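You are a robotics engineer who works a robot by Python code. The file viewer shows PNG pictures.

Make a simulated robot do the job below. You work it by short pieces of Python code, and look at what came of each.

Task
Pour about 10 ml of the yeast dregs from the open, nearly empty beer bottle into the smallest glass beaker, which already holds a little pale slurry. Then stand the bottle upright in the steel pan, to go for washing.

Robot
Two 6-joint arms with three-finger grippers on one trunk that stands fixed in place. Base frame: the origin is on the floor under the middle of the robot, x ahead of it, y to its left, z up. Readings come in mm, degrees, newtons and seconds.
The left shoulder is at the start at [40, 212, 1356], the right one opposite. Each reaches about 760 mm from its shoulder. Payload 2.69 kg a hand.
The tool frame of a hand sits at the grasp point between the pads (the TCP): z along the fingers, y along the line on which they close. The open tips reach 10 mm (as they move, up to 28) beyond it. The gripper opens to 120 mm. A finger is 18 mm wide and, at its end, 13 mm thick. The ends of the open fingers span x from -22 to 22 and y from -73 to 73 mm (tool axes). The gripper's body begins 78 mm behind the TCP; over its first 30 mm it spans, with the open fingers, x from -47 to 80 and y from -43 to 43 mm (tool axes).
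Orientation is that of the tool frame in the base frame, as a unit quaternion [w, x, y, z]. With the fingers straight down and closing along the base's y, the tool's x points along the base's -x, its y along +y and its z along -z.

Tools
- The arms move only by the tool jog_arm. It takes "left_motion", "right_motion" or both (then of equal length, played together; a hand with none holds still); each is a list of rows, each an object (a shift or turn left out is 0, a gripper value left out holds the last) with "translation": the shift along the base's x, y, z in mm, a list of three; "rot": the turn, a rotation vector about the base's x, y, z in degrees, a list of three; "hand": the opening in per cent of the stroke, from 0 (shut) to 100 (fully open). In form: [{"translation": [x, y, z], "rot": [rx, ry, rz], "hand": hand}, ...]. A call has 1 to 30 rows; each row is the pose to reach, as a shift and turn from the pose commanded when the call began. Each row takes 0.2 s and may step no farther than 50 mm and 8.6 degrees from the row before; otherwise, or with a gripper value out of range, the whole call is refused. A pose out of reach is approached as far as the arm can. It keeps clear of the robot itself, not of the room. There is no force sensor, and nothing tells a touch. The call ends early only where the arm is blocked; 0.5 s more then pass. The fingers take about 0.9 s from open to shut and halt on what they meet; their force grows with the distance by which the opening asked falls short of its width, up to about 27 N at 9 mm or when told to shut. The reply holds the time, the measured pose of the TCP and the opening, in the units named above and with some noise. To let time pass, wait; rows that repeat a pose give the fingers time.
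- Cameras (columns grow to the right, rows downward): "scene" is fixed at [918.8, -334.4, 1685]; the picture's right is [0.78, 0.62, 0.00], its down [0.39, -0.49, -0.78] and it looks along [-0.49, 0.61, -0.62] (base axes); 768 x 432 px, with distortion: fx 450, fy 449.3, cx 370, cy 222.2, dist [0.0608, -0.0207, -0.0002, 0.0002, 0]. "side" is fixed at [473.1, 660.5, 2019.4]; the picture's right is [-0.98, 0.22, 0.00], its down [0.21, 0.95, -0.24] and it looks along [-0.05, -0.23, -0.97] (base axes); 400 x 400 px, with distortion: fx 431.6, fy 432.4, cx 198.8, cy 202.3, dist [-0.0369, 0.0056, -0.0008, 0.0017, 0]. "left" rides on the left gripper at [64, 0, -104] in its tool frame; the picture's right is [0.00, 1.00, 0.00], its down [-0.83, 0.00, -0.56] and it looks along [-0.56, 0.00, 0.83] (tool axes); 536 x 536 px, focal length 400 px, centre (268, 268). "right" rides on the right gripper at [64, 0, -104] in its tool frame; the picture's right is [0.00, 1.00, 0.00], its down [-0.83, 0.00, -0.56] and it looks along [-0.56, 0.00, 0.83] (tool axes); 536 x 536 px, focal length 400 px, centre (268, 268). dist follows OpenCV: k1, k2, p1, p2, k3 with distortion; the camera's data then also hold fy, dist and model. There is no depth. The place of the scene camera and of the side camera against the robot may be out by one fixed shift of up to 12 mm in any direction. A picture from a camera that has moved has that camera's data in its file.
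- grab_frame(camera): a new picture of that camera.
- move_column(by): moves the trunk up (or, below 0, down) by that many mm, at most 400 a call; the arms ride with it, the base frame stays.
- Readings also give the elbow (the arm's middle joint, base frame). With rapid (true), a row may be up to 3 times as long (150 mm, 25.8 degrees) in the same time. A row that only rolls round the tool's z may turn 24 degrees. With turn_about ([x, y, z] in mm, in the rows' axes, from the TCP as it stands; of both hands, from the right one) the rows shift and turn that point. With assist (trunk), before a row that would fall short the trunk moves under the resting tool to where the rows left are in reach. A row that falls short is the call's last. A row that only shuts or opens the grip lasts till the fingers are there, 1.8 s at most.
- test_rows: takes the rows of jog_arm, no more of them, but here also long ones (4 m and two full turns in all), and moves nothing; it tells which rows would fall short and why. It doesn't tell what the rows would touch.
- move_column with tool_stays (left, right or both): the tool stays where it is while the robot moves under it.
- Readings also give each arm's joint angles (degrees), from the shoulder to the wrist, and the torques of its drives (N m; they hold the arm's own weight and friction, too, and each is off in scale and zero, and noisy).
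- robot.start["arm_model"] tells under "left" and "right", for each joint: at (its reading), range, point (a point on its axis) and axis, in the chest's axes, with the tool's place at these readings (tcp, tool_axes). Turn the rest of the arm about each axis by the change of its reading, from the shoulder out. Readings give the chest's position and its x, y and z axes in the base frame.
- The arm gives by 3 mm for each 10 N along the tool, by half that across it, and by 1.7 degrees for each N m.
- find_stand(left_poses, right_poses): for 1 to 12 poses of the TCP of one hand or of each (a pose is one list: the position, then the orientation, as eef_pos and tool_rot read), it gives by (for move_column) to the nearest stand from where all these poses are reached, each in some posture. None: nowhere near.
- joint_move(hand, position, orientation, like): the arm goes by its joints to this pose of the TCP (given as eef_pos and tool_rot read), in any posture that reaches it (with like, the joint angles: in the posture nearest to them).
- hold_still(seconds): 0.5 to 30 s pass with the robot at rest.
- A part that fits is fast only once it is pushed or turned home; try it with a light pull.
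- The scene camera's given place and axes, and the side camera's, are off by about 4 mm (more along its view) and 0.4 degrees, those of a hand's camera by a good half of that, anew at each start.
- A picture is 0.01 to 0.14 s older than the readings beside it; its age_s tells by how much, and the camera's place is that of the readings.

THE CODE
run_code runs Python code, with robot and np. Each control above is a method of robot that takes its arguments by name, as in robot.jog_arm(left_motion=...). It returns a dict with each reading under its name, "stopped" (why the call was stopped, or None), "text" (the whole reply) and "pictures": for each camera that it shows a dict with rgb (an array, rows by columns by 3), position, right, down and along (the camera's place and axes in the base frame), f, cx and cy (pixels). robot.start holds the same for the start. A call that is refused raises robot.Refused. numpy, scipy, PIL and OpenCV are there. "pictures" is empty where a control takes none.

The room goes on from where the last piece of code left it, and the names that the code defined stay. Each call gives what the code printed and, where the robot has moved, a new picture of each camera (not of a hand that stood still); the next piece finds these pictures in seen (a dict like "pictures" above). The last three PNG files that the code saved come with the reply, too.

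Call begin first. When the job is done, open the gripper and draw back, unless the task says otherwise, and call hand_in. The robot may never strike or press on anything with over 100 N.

Request:
begin()

```text
The code runs in /workdir/runs/start0.
clock: 0.0
left_eef_pos: [292.9, 382.9, 1335.7]
left_tool_rot: [0.001, 0.0, 1.0, 0.001]
left_grip_width: 120.2
left_joint angles: [3.5, 137.1, 0.0, 106.7, 136.6, -81.3, 11.4]
left_joint torques: [5.18, 9.58, 0.02, -4.8, -0.08, 0.01, -0.05]
left_elbow: [54.3, 409.6, 1574.4]
right_eef_pos: [552.8, -210.9, 1135.5]
right_tool_rot: [-0.001, 0.0, 1.0, 0.0]
right_grip_width: 119.9
right_joint angles: [69.7, 0.0, 0.0, 45.5, 0.0, -115.2, 0.0]
right_joint torques: [19.25, 0.64, -0.42, 4.11, -0.04, -0.12, -0.17]
right_elbow: [325.3, -212.0, 1282.0]
trunk travel left (down, up): [-483.0, 14.0]
chest position: [0.6, 0.7, 1357.4]
chest axes: [[1.0, 0.0, -0.0002], [0.0, 1.0, -0.0001], [0.0002, 0.0001, 1.0]]
at 0 s; pictures: scene, right, left, side
```

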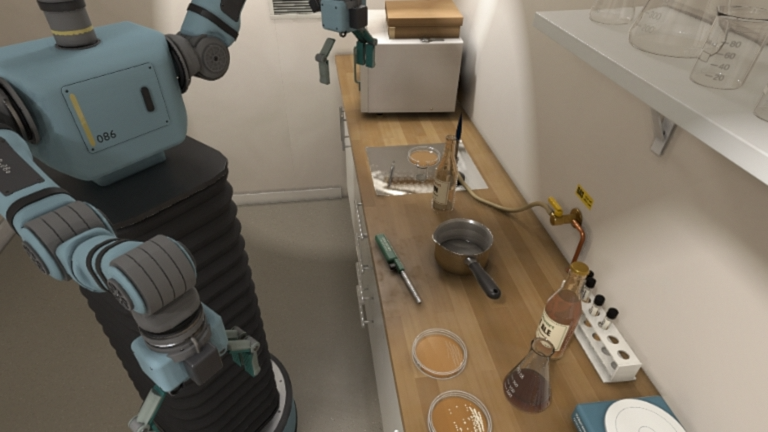

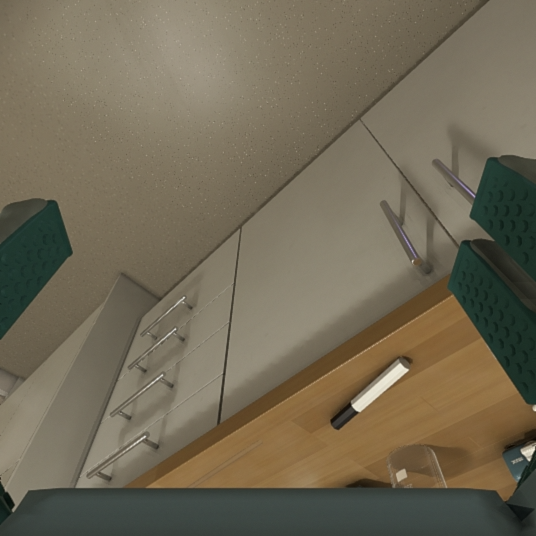

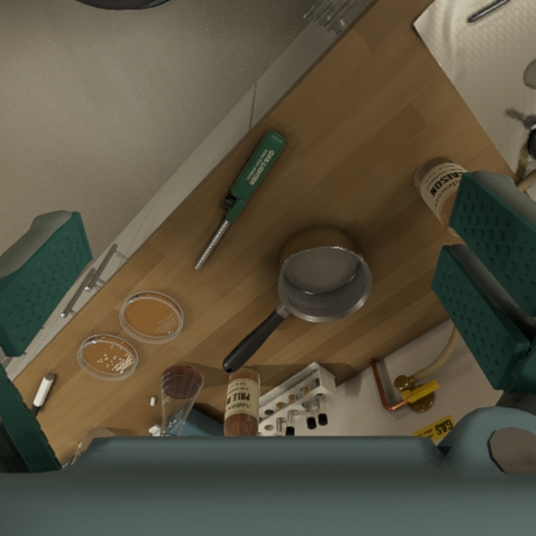

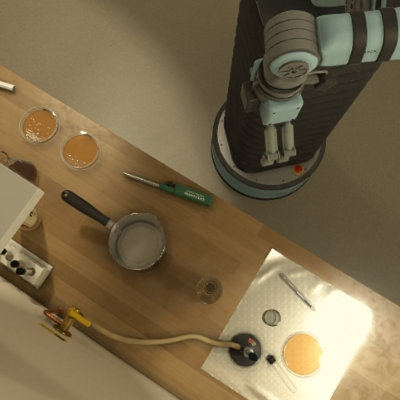

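```python
import cv2, json
from PIL import Image
print(robot.start.keys())
print(robot.start['arm_model'])
for k,v in robot.start['pictures'].items():
    print(k,{a:b for a,b in v.items() if a!='rgb'})
def save(pic,name,crop=None,s=2):
    im=pic['rgb'] if isinstance(pic,dict) else pic
    if crop: im=im[crop[1]:crop[3],crop[0]:crop[2]]
    im=cv2.resize(im,None,fx=s,fy=s,interpolation=cv2.INTER_CUBIC)
    Image.fromarray(im).save(name)
P=robot.start['pictures']
save(P['scene'],'a.png',(330,80,768,432),3)
save(P['side'],'b.png',None,3)
save(P['left'],'c.png',None,2)
```

```text
dict_keys(['stopped', 'text', 'clock', 'left_eef_pos', 'left_tool_rot', 'left_grip_width', 'left_joint angles', 'left_joint torques', 'left_elbow', 'right_eef_pos', 'right_tool_rot', 'right_grip_width', 'right_joint angles', 'right_joint torques', 'right_elbow', 'trunk travel left (down, up)', 'chest position', 'chest axes', 'pictures', 'arm_model'])
{'left': {'at': [3.46, 137.14, 0.0, 106.65, 136.62, -81.26, 11.37], 'range': [[-66.0, 170.0], [-23.0, 147.0], [0.0, 0.0], [2.0, 144.0], [-164.0, 164.0], [-115.0, 115.0], [-172.0, 172.0]], 'point': [[39.8, 147.2, 0.1], [39.8, 211.9, 0.1], [35.9, 271.7, 64.5], [54.4, 411.2, 216.3], [135.3, 414.4, 224.6], [292.6, 382.7, 200.0], [292.7, 382.7, 145.0]], 'axis': [[0.0, -1.0, -0.0001], [0.9982, 0.0, 0.0605], [0.0, 0.0, 0.0], [0.0411, 0.7331, -0.6788], [-0.969, 0.1949, 0.1518], [-0.1972, -0.9804, 0.0], [-0.0001, 0.0, 1.0]], 'slides': [False, False, False, False, False, False, False], 'tcp': [292.7, 382.7, -20.4], 'tool_axes': [[-1.0, 0.0, -0.0001], [0.0, 1.0, 0.0], [0.0001, 0.0, -1.0]]}, 'right': {'at': [69.67, -0.01, 0.0, 45.45, -0.03, -115.17, -0.03], 'range': [[-66.0, 170.0], [-23.0, 147.0], [0.0, 0.0], [2.0, 144.0], [-164.0, 164.0], [-115.0, 115.0], [-172.0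, 172.0]], 'point': [[39.8, -147.6, 0.1], [39.8, -212.3, 0.1], [122.2, -212.2, -30.5], [324.3, -212.2, -75.7], [405.2, -212.2, -68.4], [552.3, -212.2, 0.6], [552.3, -212.2, -54.4]], 'axis': [[0.0, -1.0, -0.0001], [-0.3473, 0.0001, -0.9378], [0.0, 0.0, 0.0], [0.0001, -1.0, -0.0002], [0.9053, 0.0, 0.4247], [-0.0001, -1.0, 0.0003], [-0.0006, -0.0003, -1.0]], 'slides': [False, False, False, False, False, False, False], 'tcp': [552.2, -212.3, -219.8], 'tool_axes': [[-1.0, -0.0004, 0.0006], [-0.0004, 1.0, -0.0003], [-0.0006, -0.0003, -1.0]]}}
scene {'position': array([ 918.8, -334.4, 1685. ]), 'right': array([0.7846, 0.62  , 0.    ]), 'down': array([ 0.386 , -0.4885, -0.7826]), 'along': array([-0.4852,  0.614 , -0.6226]), 'f': 450.0, 'cx': 370.0, 'cy': 222.2, 'fy': 449.3, 'dist': array([ 0.0608, -0.0207, -0.0002,  0.0002,  0.    ]), 'model': 'radial', 'age_s': 0.082}
right {'position': array([ 488.2, -211.5, 1240.3]), 'right': array([-5.3e-03,  1.0e+00, -2.0e-04]), 'down': array([0.8318, 0.0045, 0.5551]), 'along': array([ 0.5551,  0.0028, -0.8318]), 'f': 400.5, 'cx': 268.0, 'cy': 268.0, 'age_s': 0.04}
left {'position': array([ 229.9,  384.5, 1440.5]), 'right': array([ 0.0037,  1.    , -0.0014]), 'down': array([ 0.8306, -0.0024,  0.5569]), 'along': array([ 0.5569, -0.0032, -0.8306]), 'f': 400.5, 'cx': 268.0, 'cy': 268.0, 'age_s': 0.029}
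side {'position': array([ 473.1,  660.5, 2019.4]), 'right': array([-0.9761,  0.2175,  0.    ]), 'down': array([ 0.2111,  0.9476, -0.2397]), 'along': array([-0.0521, -0.2339, -0.9709]), 'f': 431.6, 'cx': 198.8, 'cy': 202.3, 'fy': 432.4, 'dist': array([-0.0369,  0.0056, -0.0008,  0.0017,  0.    ]), 'model': 'radial', 'age_s': 0.127}
at 0 s; pictures: a.png, b.png, c.png
```

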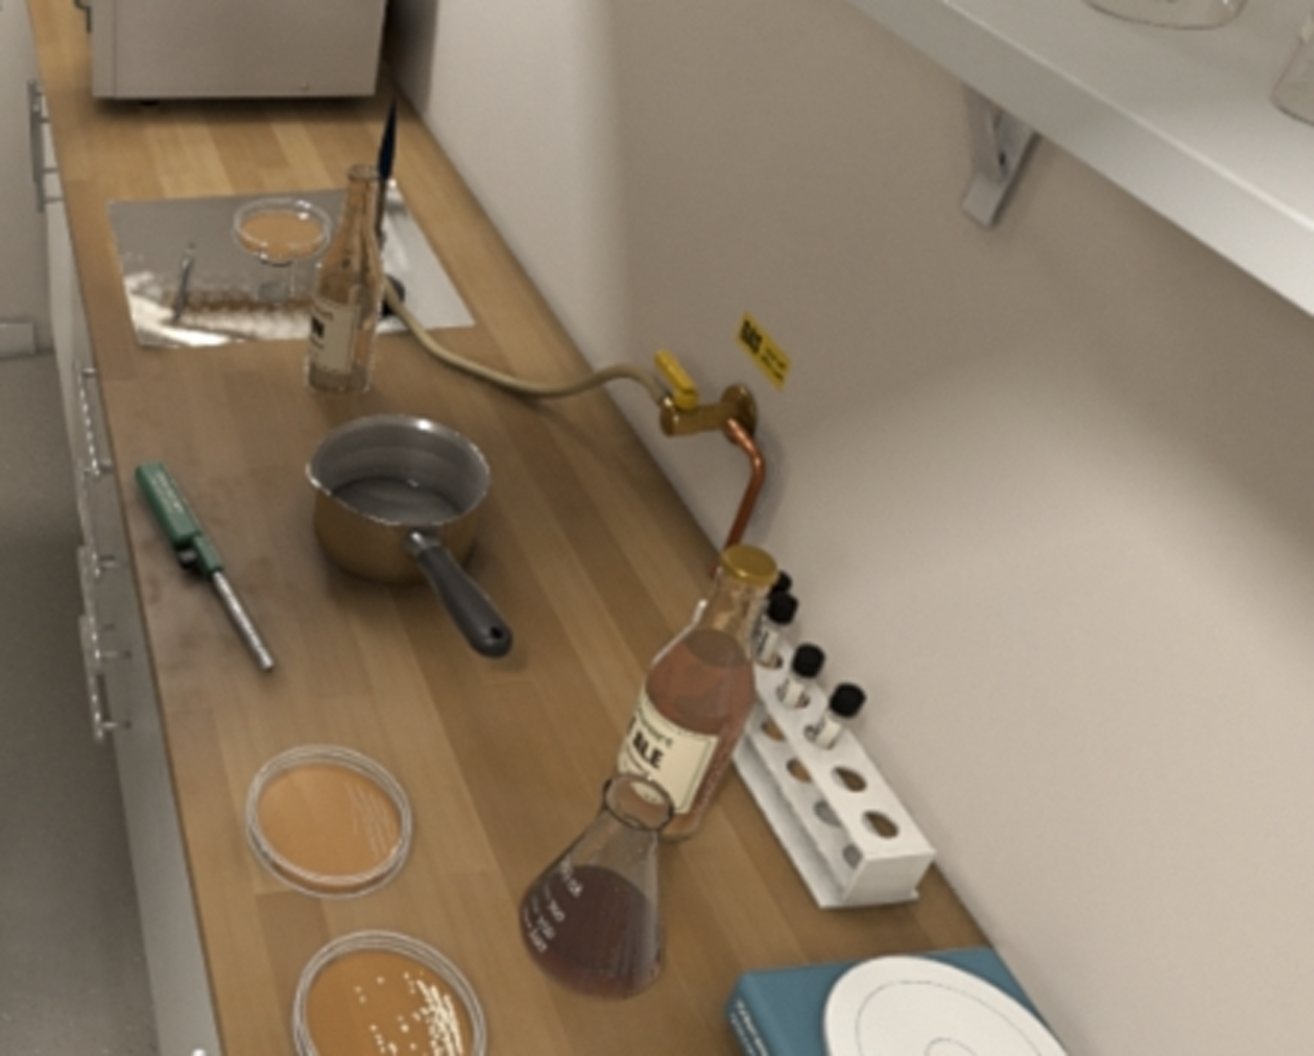

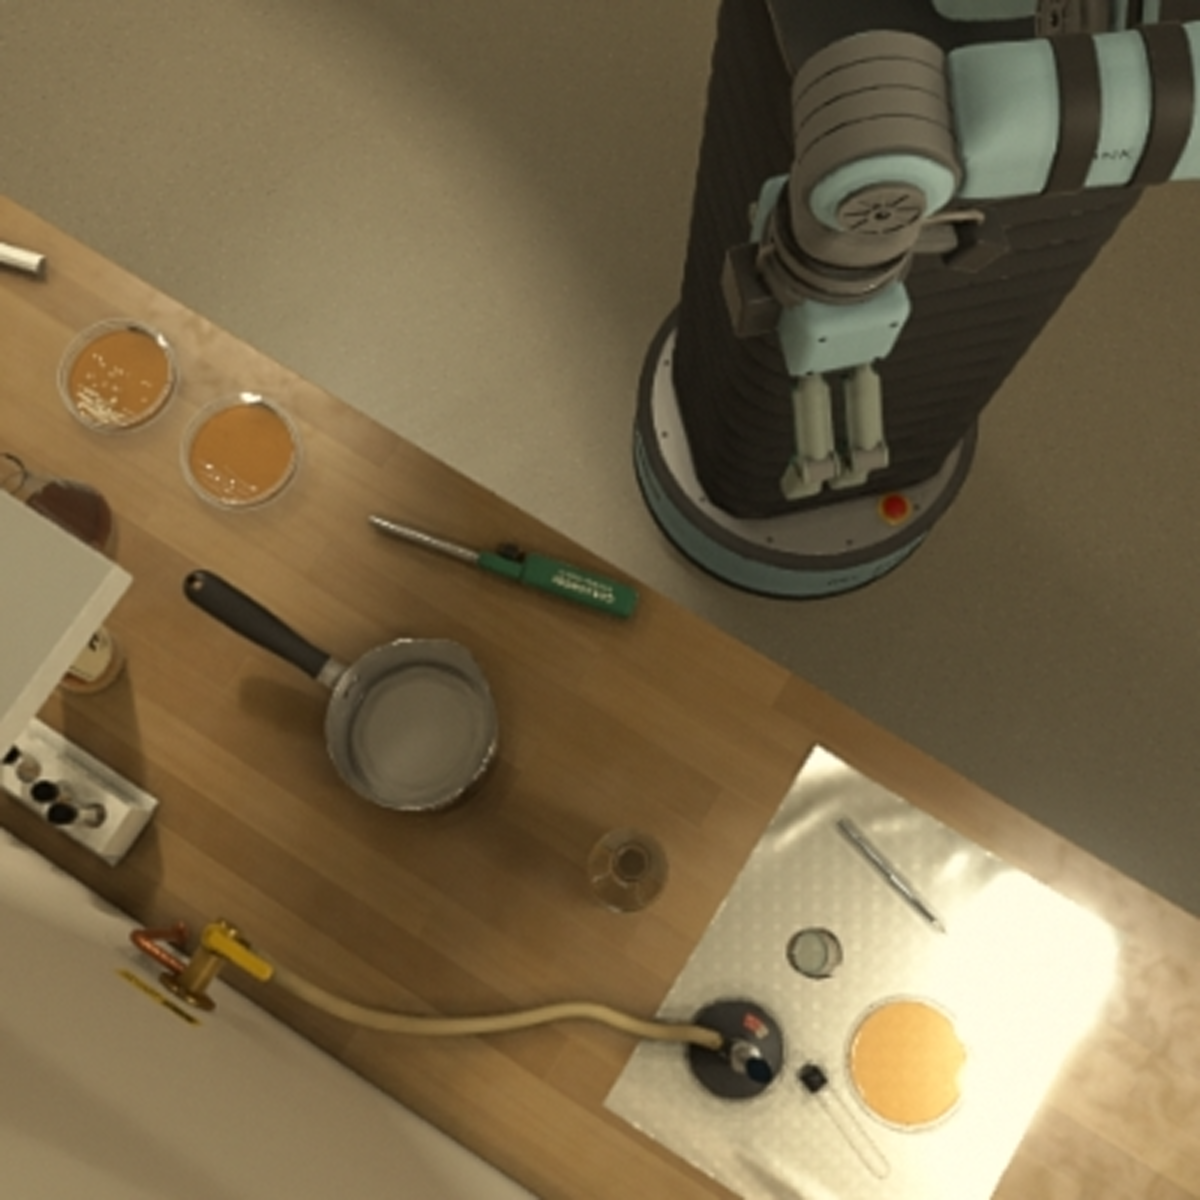

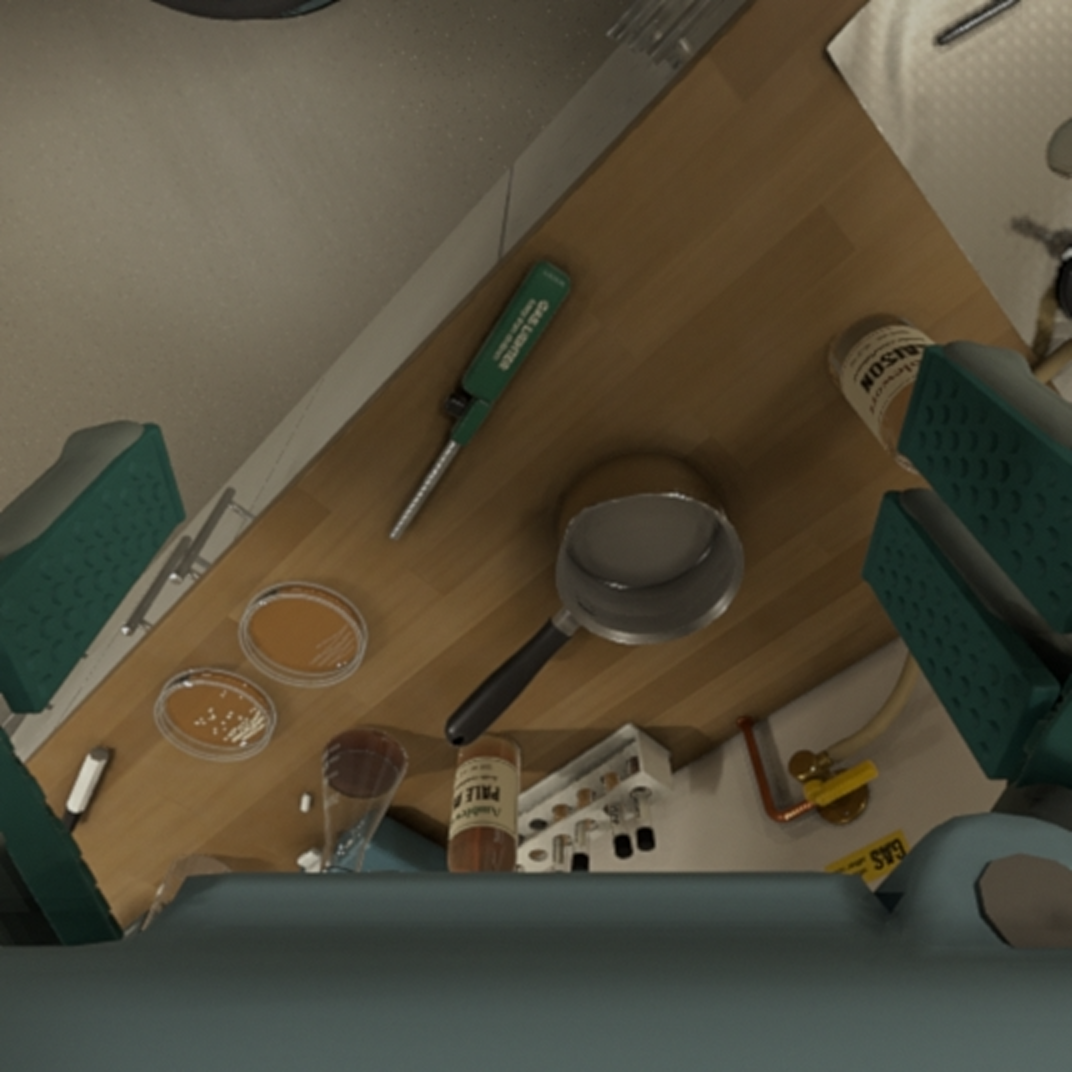

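```python
from scipy.spatial.transform import Rotation as Rot
np.set_printoptions(precision=1,suppress=True,linewidth=160)
def Kd(p):
    K=np.array([[p['f'],0,p['cx']],[0,p.get('fy',p['f']),p['cy']],[0,0,1.]])
    d=np.array(p.get('dist',np.zeros(5)),float)
    return K,d
def Rc(p): return np.array([p['right'],p['down'],p['along']],float)
def ray(p,u,v):
    K,d=Kd(p)
    x=cv2.undistortPoints(np.array([[[u,v]]],float),K,d)[0,0]
    r=Rc(p).T@np.array([x[0],x[1],1.]); return np.array(p['position'],float),r/np.linalg.norm(r)
def proj(p,X):
    K,d=Kd(p); X=np.atleast_2d(np.array(X,float))
    Xc=(X-p['position'])@Rc(p).T
    return cv2.projectPoints(Xc,np.zeros(3),np.zeros(3),K,d)[0][:,0]
def onz(p,u,v,z):
    o,r=ray(p,u,v); return o+r*(z-o[2])/r[2]
def tri(*obs):
    A=np.zeros((3,3));b=np.zeros(3);rs=[]
    for p,u,v in obs:
        o,r=ray(p,u,v);M=np.eye(3)-np.outer(r,r);A+=M;b+=M@o;rs.append((o,M))
    X=np.linalg.solve(A,b)
    return X,np.array([np.linalg.norm(M@(X-o)) for o,M in rs])
S,D,L=P['scene'],P['side'],P['left']
def sc(x,y): return (S,330+x/3,80+y/3)
def sd(x,y): return (D,x/3,y/3)
def lf(x,y): return (L,x/2,y/2)
print('foil corner',tri(sc(140,346),sd(817,745),lf(827,50)))
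print('foil corner2',tri(sc(475,324),sd(605,1103)))
print('lighter tip',tri(sc(268,666),sd(371,520),lf(393,537)))
print('pan handle hole',tri(sc(494,635),sd(197,580),lf(458,740)))
print('bottle mouth',tri(sc(363,174),sd(632,861)))
print('pan rim c',tri(sc(398,470),sd(412,725),lf(650,568)))
print('beaker',tri(sc(278,280),sd(814,953)))
print('flame tip',tri(sc(394,98),sd(765,1075)))
print('burner top',tri(sc(385,180),sd(755,1065)))
print('petri',tri(sc(282,228),sd(908,1062)))
print('shelf corner',tri((S,537,12),sd(131,578)))
print('gas valve',tri(sc(680,385),sd(235,950),lf(840,785)))
save(P['scene'],'a.png',(360,90,500,220),8)
save(P['side'],'b.png',(180,240,380,400),6)
save(P['scene'],'c.png',(520,0,768,140),5)
```

```text
foil corner (array([252.1, 550.2, 906.1]), array([5.4, 3.8, 2.7]))
foil corner2 (array([493.2, 797.6, 902.4]), array([4.3, 4.3]))
lighter tip (array([587.5, 269.7, 912.4]), array([4.4, 6.5, 2.6]))
pan handle hole (array([728.1, 320.4, 997.9]), array([3.2, 5.3, 3.3]))
bottle mouth (array([ 436.1,  621.7, 1127.7]), array([4.7, 4.7]))
pan rim c (array([579. , 468.5, 967.2]), array([5.1, 7.4, 3.6]))
beaker (array([300.9, 719.6, 919.2]), array([2.4, 2.4]))
flame tip (array([ 381. ,  775.1, 1125.8]), array([5.6, 5.6]))
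burner top (array([ 379.4,  779.3, 1037.1]), array([3.7, 3.7]))
petri (array([245.1, 818.7, 915.9]), array([5.2, 5.2]))
shelf corner (array([ 634.7,  475.2, 1485.3]), array([2.4, 2.4]))
gas valve (array([ 733.4,  618.1, 1037.8]), array([3.4, 4.4, 3.5]))
at 0 s; pictures: a.png, b.png, c.png
```

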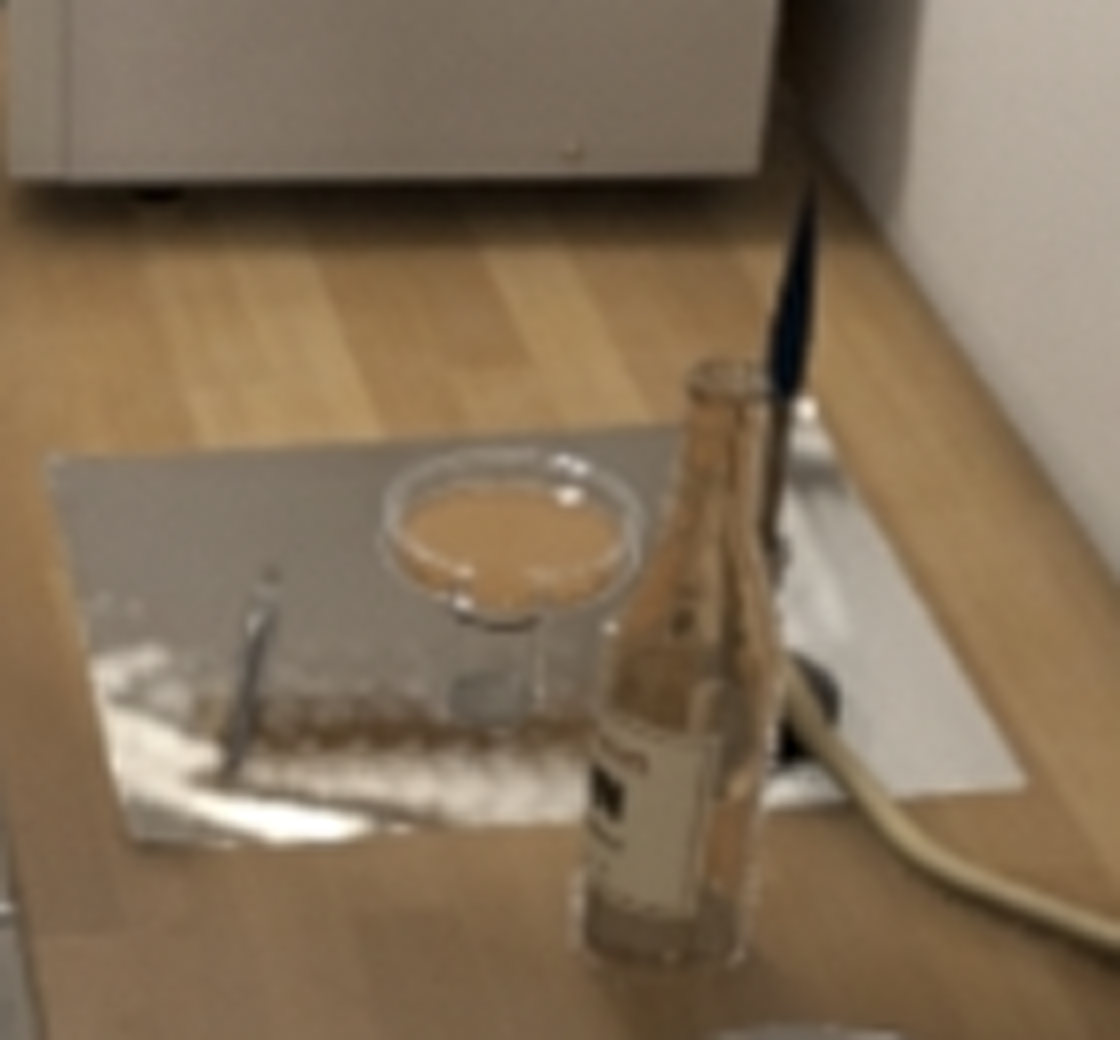

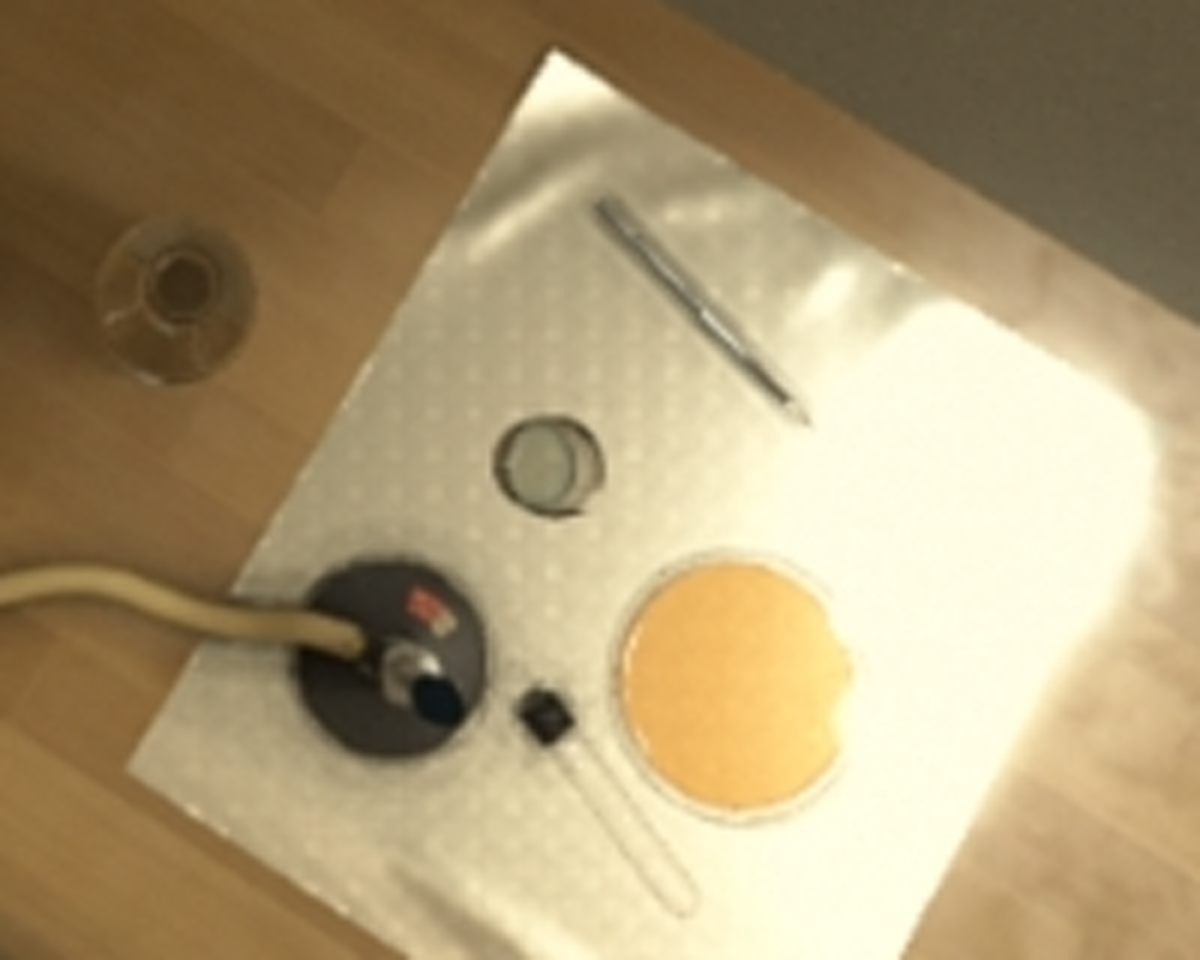

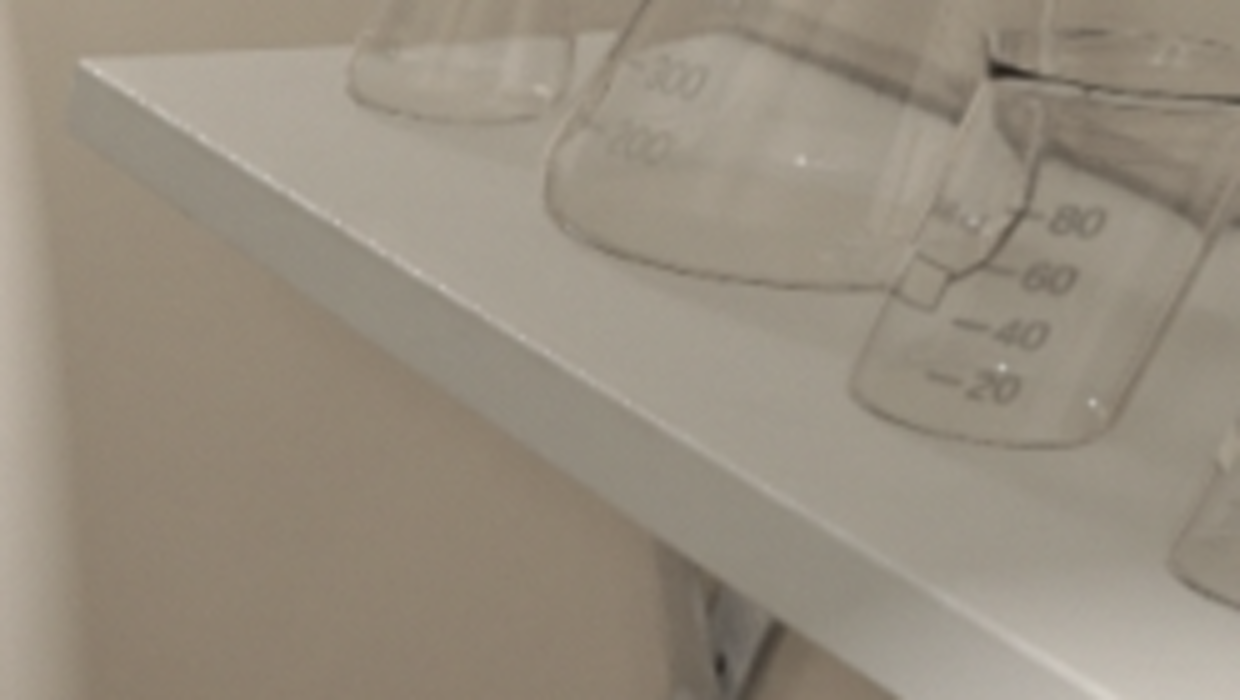

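```python
from scipy.optimize import least_squares
for q in [sd(0,197),sd(600,560),sd(1200,915),lf(755,0),lf(300,475),sc(160,700),sc(75,250)]:
    print('edge',onz(*q,902))
for q in [sc(400,95),sc(700,535),sc(1000,955)]:
    print('wall',onz(*q,902))
for q in [(S,361,113),(S,456,112)]: print('incub',onz(*q,912))
AM=robot.start['arm_model']
def fk(side,q,chest=None):
    m=AM[side]; R=np.eye(3); t=np.zeros(3); pts=[]
    for i in range(7):
        p=np.array(m['point'][i]); a=np.array(m['axis'][i])
        pts.append(R@p+t)
        if i==2: continue
        Ri=Rot.from_rotvec(a/np.linalg.norm(a)*np.radians(q[i]-m['at'][i])).as_matrix()
        t=t+R@(p-Ri@p); R=R@Ri
    c=np.array([0.6,0.7,1357.4]) if chest is None else np.array([0.6,0.7,chest])
    return R@np.array(m['tcp'])+t+c, R@np.array(m['tool_axes']).T, np.array(pts)+c
def ik(side,p,R,chest,q0=None,n=25,seed=0):
    m=AM[side]; idx=[0,1,3,4,5,6]; lo=np.array([m['range'][i][0] for i in idx]);hi=np.array([m['range'][i][1] for i in idx])
    def full(x): q=np.zeros(7);q[idx]=x;return q
    def res(x):
        pp,RR,_=fk(side,full(x),chest); return np.r_[pp-p,200*Rot.from_matrix(RR@R.T).as_rotvec()]
    rng=np.random.default_rng(seed); sols=[]
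    starts=[np.clip(np.array(q0)[idx],lo+1e-3,hi-1e-3)] if q0 is not None else [rng.uniform(lo,hi) for _ in range(n)]
    for s in starts:
        r=least_squares(res,s,bounds=(lo,hi),max_nfev=60)
        if q0 is not None: return full(r.x),np.linalg.norm(r.fun)
        if np.linalg.norm(r.fun)<1 and not any(np.abs(full(r.x)-z).max()<2 for z in sols): sols.append(full(r.x))
    return sols
def q2R(q): return Rot.from_quat([q[1],q[2],q[3],q[0]]).as_matrix()
def R2q(R): q=Rot.from_matrix(R).as_quat(); return [float(q[3]),float(q[0]),float(q[1]),float(q[2])]
def toolR(az,down,roll=0):
    # tool z at azimuth az, 'down' degrees below the horizontal; camera (tool +x) up for roll=0
    a,d=np.radians([az,down]); z=np.array([np.cos(a)*np.cos(d),np.sin(a)*np.cos(d),-np.sin(d)])
    x=np.array([np.cos(a)*np.sin(d),np.sin(a)*np.sin(d),np.cos(d)]); y=np.cross(z,x)
    return np.c_[x,y,z]@Rot.from_euler('z',roll,degrees=True).as_matrix()
print(fk('left',robot.start['left_joint angles'])[0])
for ch in [1357,1250,1150,1050]:
    for az,dn in [(45,0),(45,20),(30,15)]:
        print(ch,az,dn,[(s.round(0),fk('left',s,ch)[2][3].round(0)) for s in ik('left',np.array([436,622,990]),toolR(az,dn),ch,n=10)])
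```

```text
edge [ 893.1 -137.1  902. ]
edge [400.6 349.8 902. ]
edge [-26.7 764.3 902. ]
edge [230.8 506.1 902. ]
edge [533.9 200.8 902. ]
edge [533.9 200.5 902. ]
edge [ 73.1 655.  902. ]
wall [ 160.2 1229.2  902. ]
wall [780.5 624.3 902. ]
wall [1054.7  363.2  902. ]
incub [-142.   950.6  912. ]
incub [ 148.5 1189.   912. ]
[ 293.   383.3 1336.9]
1357 45 0 [(array([   7.,   33.,    0.,   50., -101.,  -34.,  -37.]), array([  99.,  371., 1116.])), (array([  7.,  33.,   0.,  50.,  79.,  34., 143.]), array([  99.,  371., 1116.]))]
1357 45 20 [(array([  1.,  42.,   0.,  72., 150.,  32.,  82.]), array([  71.,  408., 1139.])), (array([  1.,  42.,   0.,  72., -30., -32., -98.]), array([  71.,  408., 1139.]))]
1357 30 15 [(array([ -3.,  46.,   0.,  64., -72., -11., -55.]), array([  56.,  422., 1151.])), (array([ -3.,  46.,   0.,  64., 108.,  11., 125.]), array([  56.,  422., 1151.]))]
1250 45 0 [(array([ -5.,  47.,   0.,  84., -54., -41., -75.]), array([  50.,  426., 1048.])), (array([ -5.,  47.,   0.,  84., 126.,  41., 105.]), array([  50.,  426., 1048.]))]
1250 45 20 [(array([  -6.,   59.,    0.,   94.,   -8.,  -49., -102.]), array([  52.,  465., 1098.]))]
1250 30 15 [(array([-19.,  68.,   0.,  88., -27., -28., -76.]), array([  31.,  484., 1137.])), (array([-19.,  68.,   0.,  88., 153.,  28., 103.]), array([  31.,  484., 1136.]))]
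1150 45 0 [(array([-12.,  67.,   0., 101., 150.,  55.,  99.]), array([  44.,  482., 1032.])), (array([-12.,  67.,   0., 101., -30., -55., -81.]), array([  44.,  483., 1033.]))]
1150 45 20 []
1150 30 15 []
1050 45 0 []
1050 45 20 []
1050 30 15 []
at 0 s; pictures: none, as the robot has not moved
```

```python
q0=np.array(robot.start['left_joint angles'])
for p,az,dn in [((270,520,1080),55,10),((260,500,1100),55,20),((290,500,1060),55,0)]:
    for s in ik('left',np.array(p),toolR(az,dn),1357,n=12):
        print(p,az,dn,s.round(0))
        if s[5]<0:
            print(np.array([fk('left',q0+(s-q0)*t)[0] for t in np.linspace(0,1,9)]).round(0).tolist())
```

```text
(270, 520, 1080) 55 10 [-41.  49.   0. 127. 134.  81. 101.]
(260, 500, 1100) 55 20 [-47.  67.   0. 140. 153.  96. 109.]
(260, 500, 1100) 55 20 [-47.  68.   0. 140. -27. -96. -71.]
[[293.0, 383.0, 1337.0], [288.0, 440.0, 1275.0], [286.0, 485.0, 1220.0], [287.0, 516.0, 1173.0], [291.0, 532.0, 1133.0], [293.0, 534.0, 1102.0], [290.0, 526.0, 1085.0], [280.0, 513.0, 1084.0], [260.0, 500.0, 1100.0]]
(290, 500, 1060) 55 0 [-31.  29.   0. 114. 111.  67. 100.]
at 0 s; pictures: none, as the robot has not moved
```

```python
st={'r':robot.start}
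def upd(r):
    st['r']=r
    if r.get('stopped'): print('STOPPED',r['stopped'])
    return r
def show(side='left'):
    r=st['r']; R=q2R(r[side+'_tool_rot'])
    print('t',r['clock'],side,np.array(r[side+'_eef_pos']),'z',np.round(R[:,2],3).tolist(),'x',np.round(R[:,0],3).tolist(),'grip',r[side+'_grip_width'],'q',r[side+'_joint angles'],'chest',r['chest position'])
r=upd(robot.joint_move(hand='left',position=[270,520,1090],orientation=R2q(toolR(55,10)),like=[-41,49,0,127,-46,-81,-79]))
show(); print(r['text'])
```

```text
t 3.4 left [ 269.8  519.7 1090.3] z [0.562, 0.808, -0.176] x [0.103, 0.143, 0.984] grip 120.2 q [-41.9, 52.9, 0.0, 129.4, -43.3, -84.3, -77.6] chest [0.2, 0.6, 1355.6]
clock: 3.4
left_eef_pos: [269.8, 519.7, 1090.3]
left_tool_rot: [-0.298, 0.68, 0.354, 0.568]
left_grip_width: 120.2
left_joint angles: [-41.9, 52.9, 0.0, 129.4, -43.3, -84.3, -77.6]
left_joint torques: [1.14, 7.6, -0.1, 3.98, -1.93, -0.22, -0.02]
left_elbow: [-55.7, 446.6, 1205.9]
right_eef_pos: [552.9, -210.8, 1135.3]
right_tool_rot: [-0.001, 0.0, 1.0, 0.0]
right_grip_width: 119.9
right_joint angles: [69.8, 0.0, 0.0, 45.3, 0.0, -115.2, 0.0]
right_joint torques: [18.8, 0.59, -0.49, 4.31, -0.01, -0.15, -0.15]
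right_elbow: [325.3, -212.0, 1282.0]
trunk travel left (down, up): [-483.0, 14.0]
chest position: [0.2, 0.6, 1355.6]
chest axes: [[1.0, 0.0, -0.0002], [0.0, 1.0, -0.0002], [0.0002, 0.0002, 1.0]]
at 3 s; pictures: scene, left, side
```

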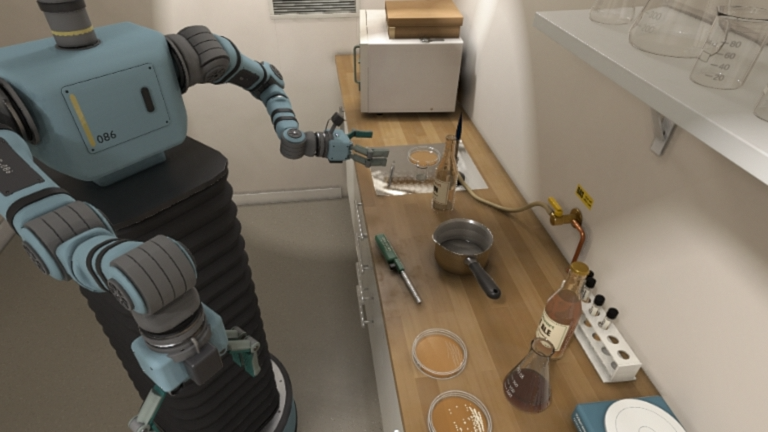

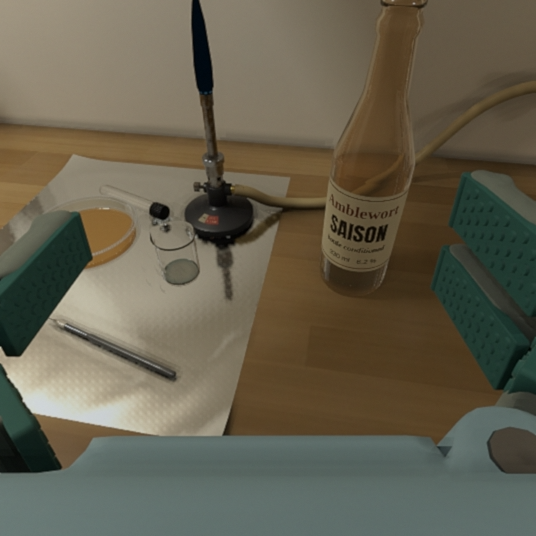

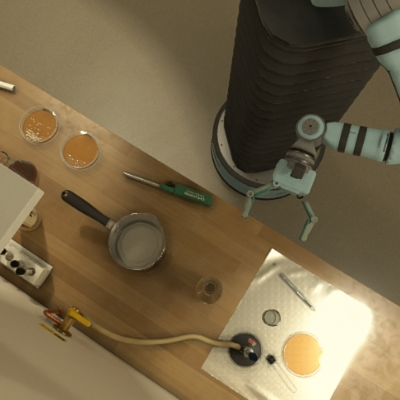

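```python
V={}
V['L1']=seen['left']
def avg(cam,n=4):
    ps=[robot.grab_frame(camera=cam) for _ in range(n)]
    ps=[p['pictures'][cam] for p in ps]
    o=dict(ps[0]); o['rgb']=np.mean([p['rgb'].astype(float) for p in ps],0)
    for k in ['position','right','down','along']: o[k]=np.mean([p[k] for p in ps],0)
    return o
def save(pic,name,crop=None,s=2,gain=1.0,stretch=False):
    im=(pic['rgb'] if isinstance(pic,dict) else pic).astype(np.float32)
    if crop: im=im[crop[1]:crop[3],crop[0]:crop[2]]
    if stretch:
        lo,hi=np.percentile(im,[0.5,99.5]); im=(im-lo)/(hi-lo)*255
    im=cv2.resize(im*gain,None,fx=s,fy=s,interpolation=cv2.INTER_CUBIC)
    Image.fromarray(np.clip(im,0,255).astype(np.uint8)).save(name)
V['L1']=avg('left')
save(V['L1'],'a.png',(130,200,230,300),9,stretch=True)
save(V['L1'],'b.png',(290,0,450,310),4,stretch=True)
```

```text
at 3 s; pictures: a.png, b.png
```

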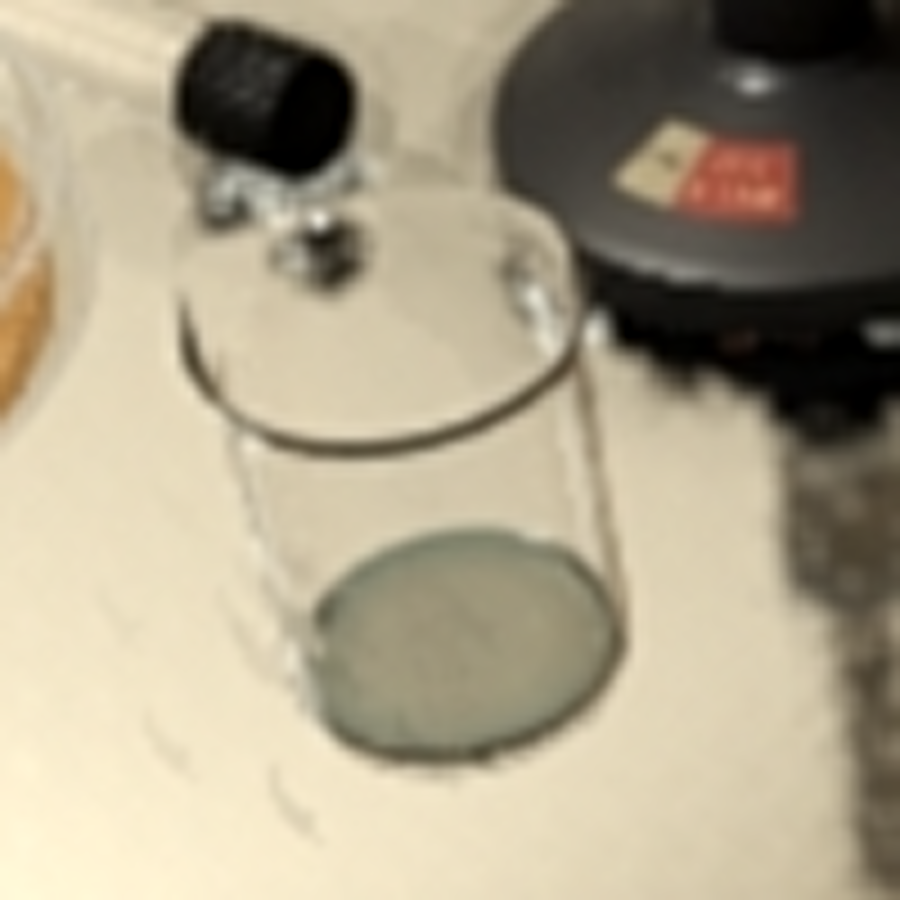

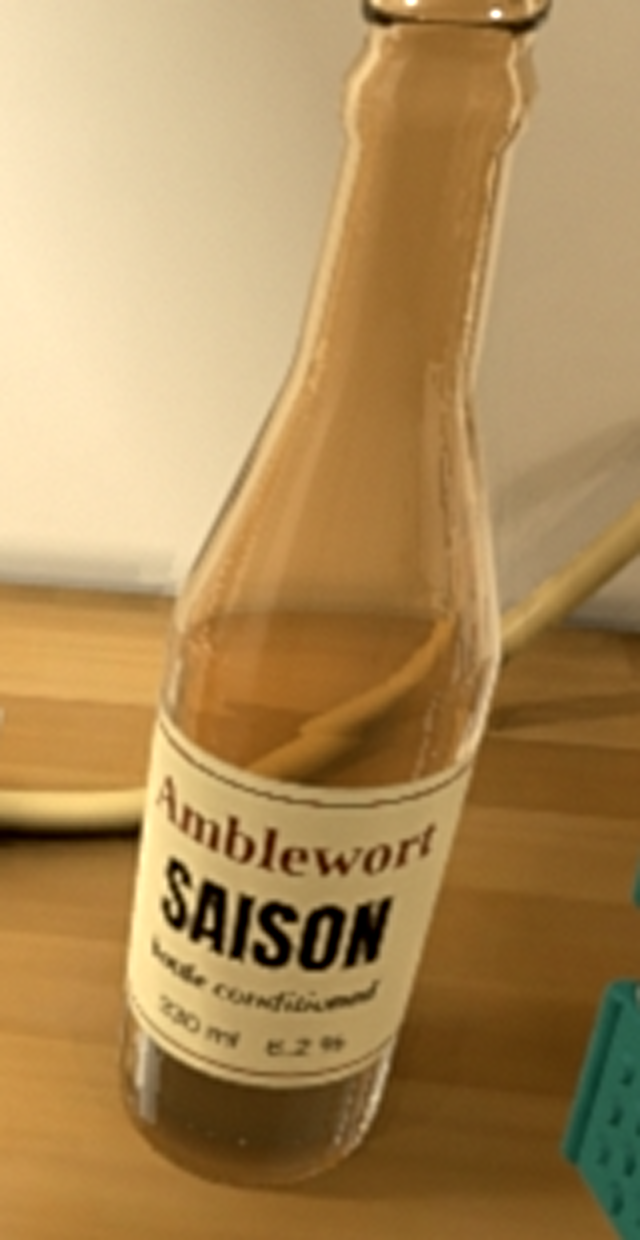

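```python
cmd={'left':[np.array([270,520,1090.]),toolR(55,10)],'right':[np.array([552.8,-210.9,1135.5]),q2R([0,0,1,0])]}
def meas(side='left'):
    r=st['r']; return np.array(r[side+'_eef_pos']),q2R(r[side+'_tool_rot'])
def rows_for(side,poses,hand=None):
    p0,R0=cmd[side]; rows=[]
    for p,R in poses:
        d={'translation':[float(x) for x in p-p0],'rot':[float(x) for x in np.degrees(Rot.from_matrix(R@R0.T).as_rotvec())]}
        if hand is not None: d['hand']=hand
        rows.append(d)
    return rows
def interp(p0,R0,p,R,v=25,w=5,nmin=2):
    rv=Rot.from_matrix(R@R0.T).as_rotvec()
    n=int(max(nmin,np.ceil(1.5*np.linalg.norm(p-p0)/v),np.ceil(1.5*np.degrees(np.linalg.norm(rv))/w)))
    ts=np.arange(1,n+1)/n; ts=ts*ts*(3-2*ts)
    return [(p0+(p-p0)*t,Rot.from_rotvec(rv*t).as_matrix()@R0) for t in ts]
def play(side,poses,hand=None,test=True):
    for i in range(0,len(poses),30):
        ch=poses[i:i+30]; rows=rows_for(side,ch,hand)
        r=upd(robot.jog_arm(**{side+'_motion':rows}))
        cmd[side]=[ch[-1][0].copy(),ch[-1][1].copy()]
        pm,Rm=meas(side); e=np.linalg.norm(pm-cmd[side][0]); ea=np.degrees(Rot.from_matrix(Rm@cmd[side][1].T).magnitude())
        if r['stopped'] or e>4 or ea>2:
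            print(r['text']); raise RuntimeError('off by %.1f mm %.1f deg'%(e,ea))
    return r
def check(side,poses):
    k=max(1,int(np.ceil(len(poses)/30))); ps=poses[::-1][::k][::-1]
    return robot.test_rows(**{side+'_motion':rows_for(side,ps)})['text']
def move(side,p=None,R=None,v=25,w=5,hand=None):
    p=cmd[side][0] if p is None else np.array(p,float); R=cmd[side][1] if R is None else R
    return play(side,interp(*cmd[side],p,R,v,w),hand)
print(check('left',interp(*cmd['left'],np.array([250,600,1000.]),toolR(67,0))))
print(check('left',interp(*cmd['left'],np.array([250,600,960.]),toolR(67,-10))))
```

```text
every row is in reach
every row is in reach
at 3 s; pictures: scene, side
```

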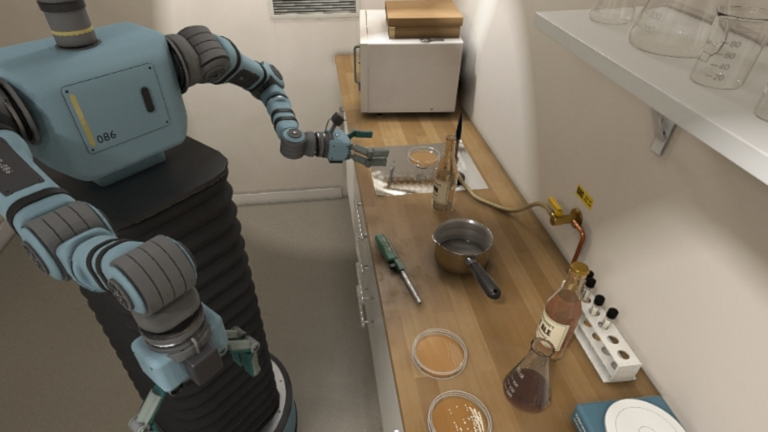

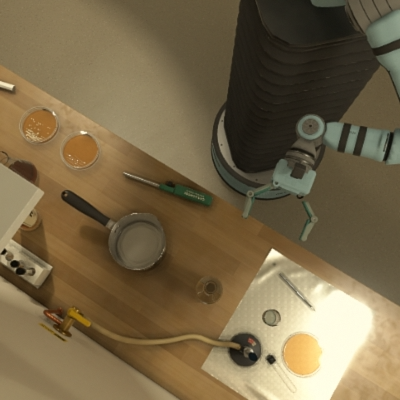

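```python
move('left',(255,610,1040),toolR(68,3)); show()
V['L2']=avg('left')
move('left',(270,650,985),toolR(68,0)); show()
V['L3']=avg('left')
u,v=proj(V['L3'],[301,720,925])[0].astype(int); print(u,v)
save(V['L3'],'a.png',(u-70,v-80,u+70,v+80),7,stretch=True)
u,v=proj(V['L2'],[301,720,925])[0].astype(int); print(u,v)
save(V['L2'],'b.png',(u-70,v-80,u+70,v+80),7,stretch=True)
```

```text
t 5.2 left [ 254.7  611.  1039.5] z [0.375, 0.925, -0.051] x [0.017, 0.049, 0.999] grip 120.2 q [-30.2, 44.5, 0.0, 100.7, -51.8, -75.9, -67.6] chest [0.1, 0.7, 1355.6]
t 6.7 left [270.3 650.3 985.7] z [0.371, 0.929, 0.001] x [0.004, -0.003, 1.0] grip 120.2 q [-16.4, 36.5, 0.0, 72.6, -67.3, -61.4, -55.3] chest [0.3, 0.6, 1355.6]
274 272
269 290
at 7 s; pictures: scene, left, side, a.png, b.png
```

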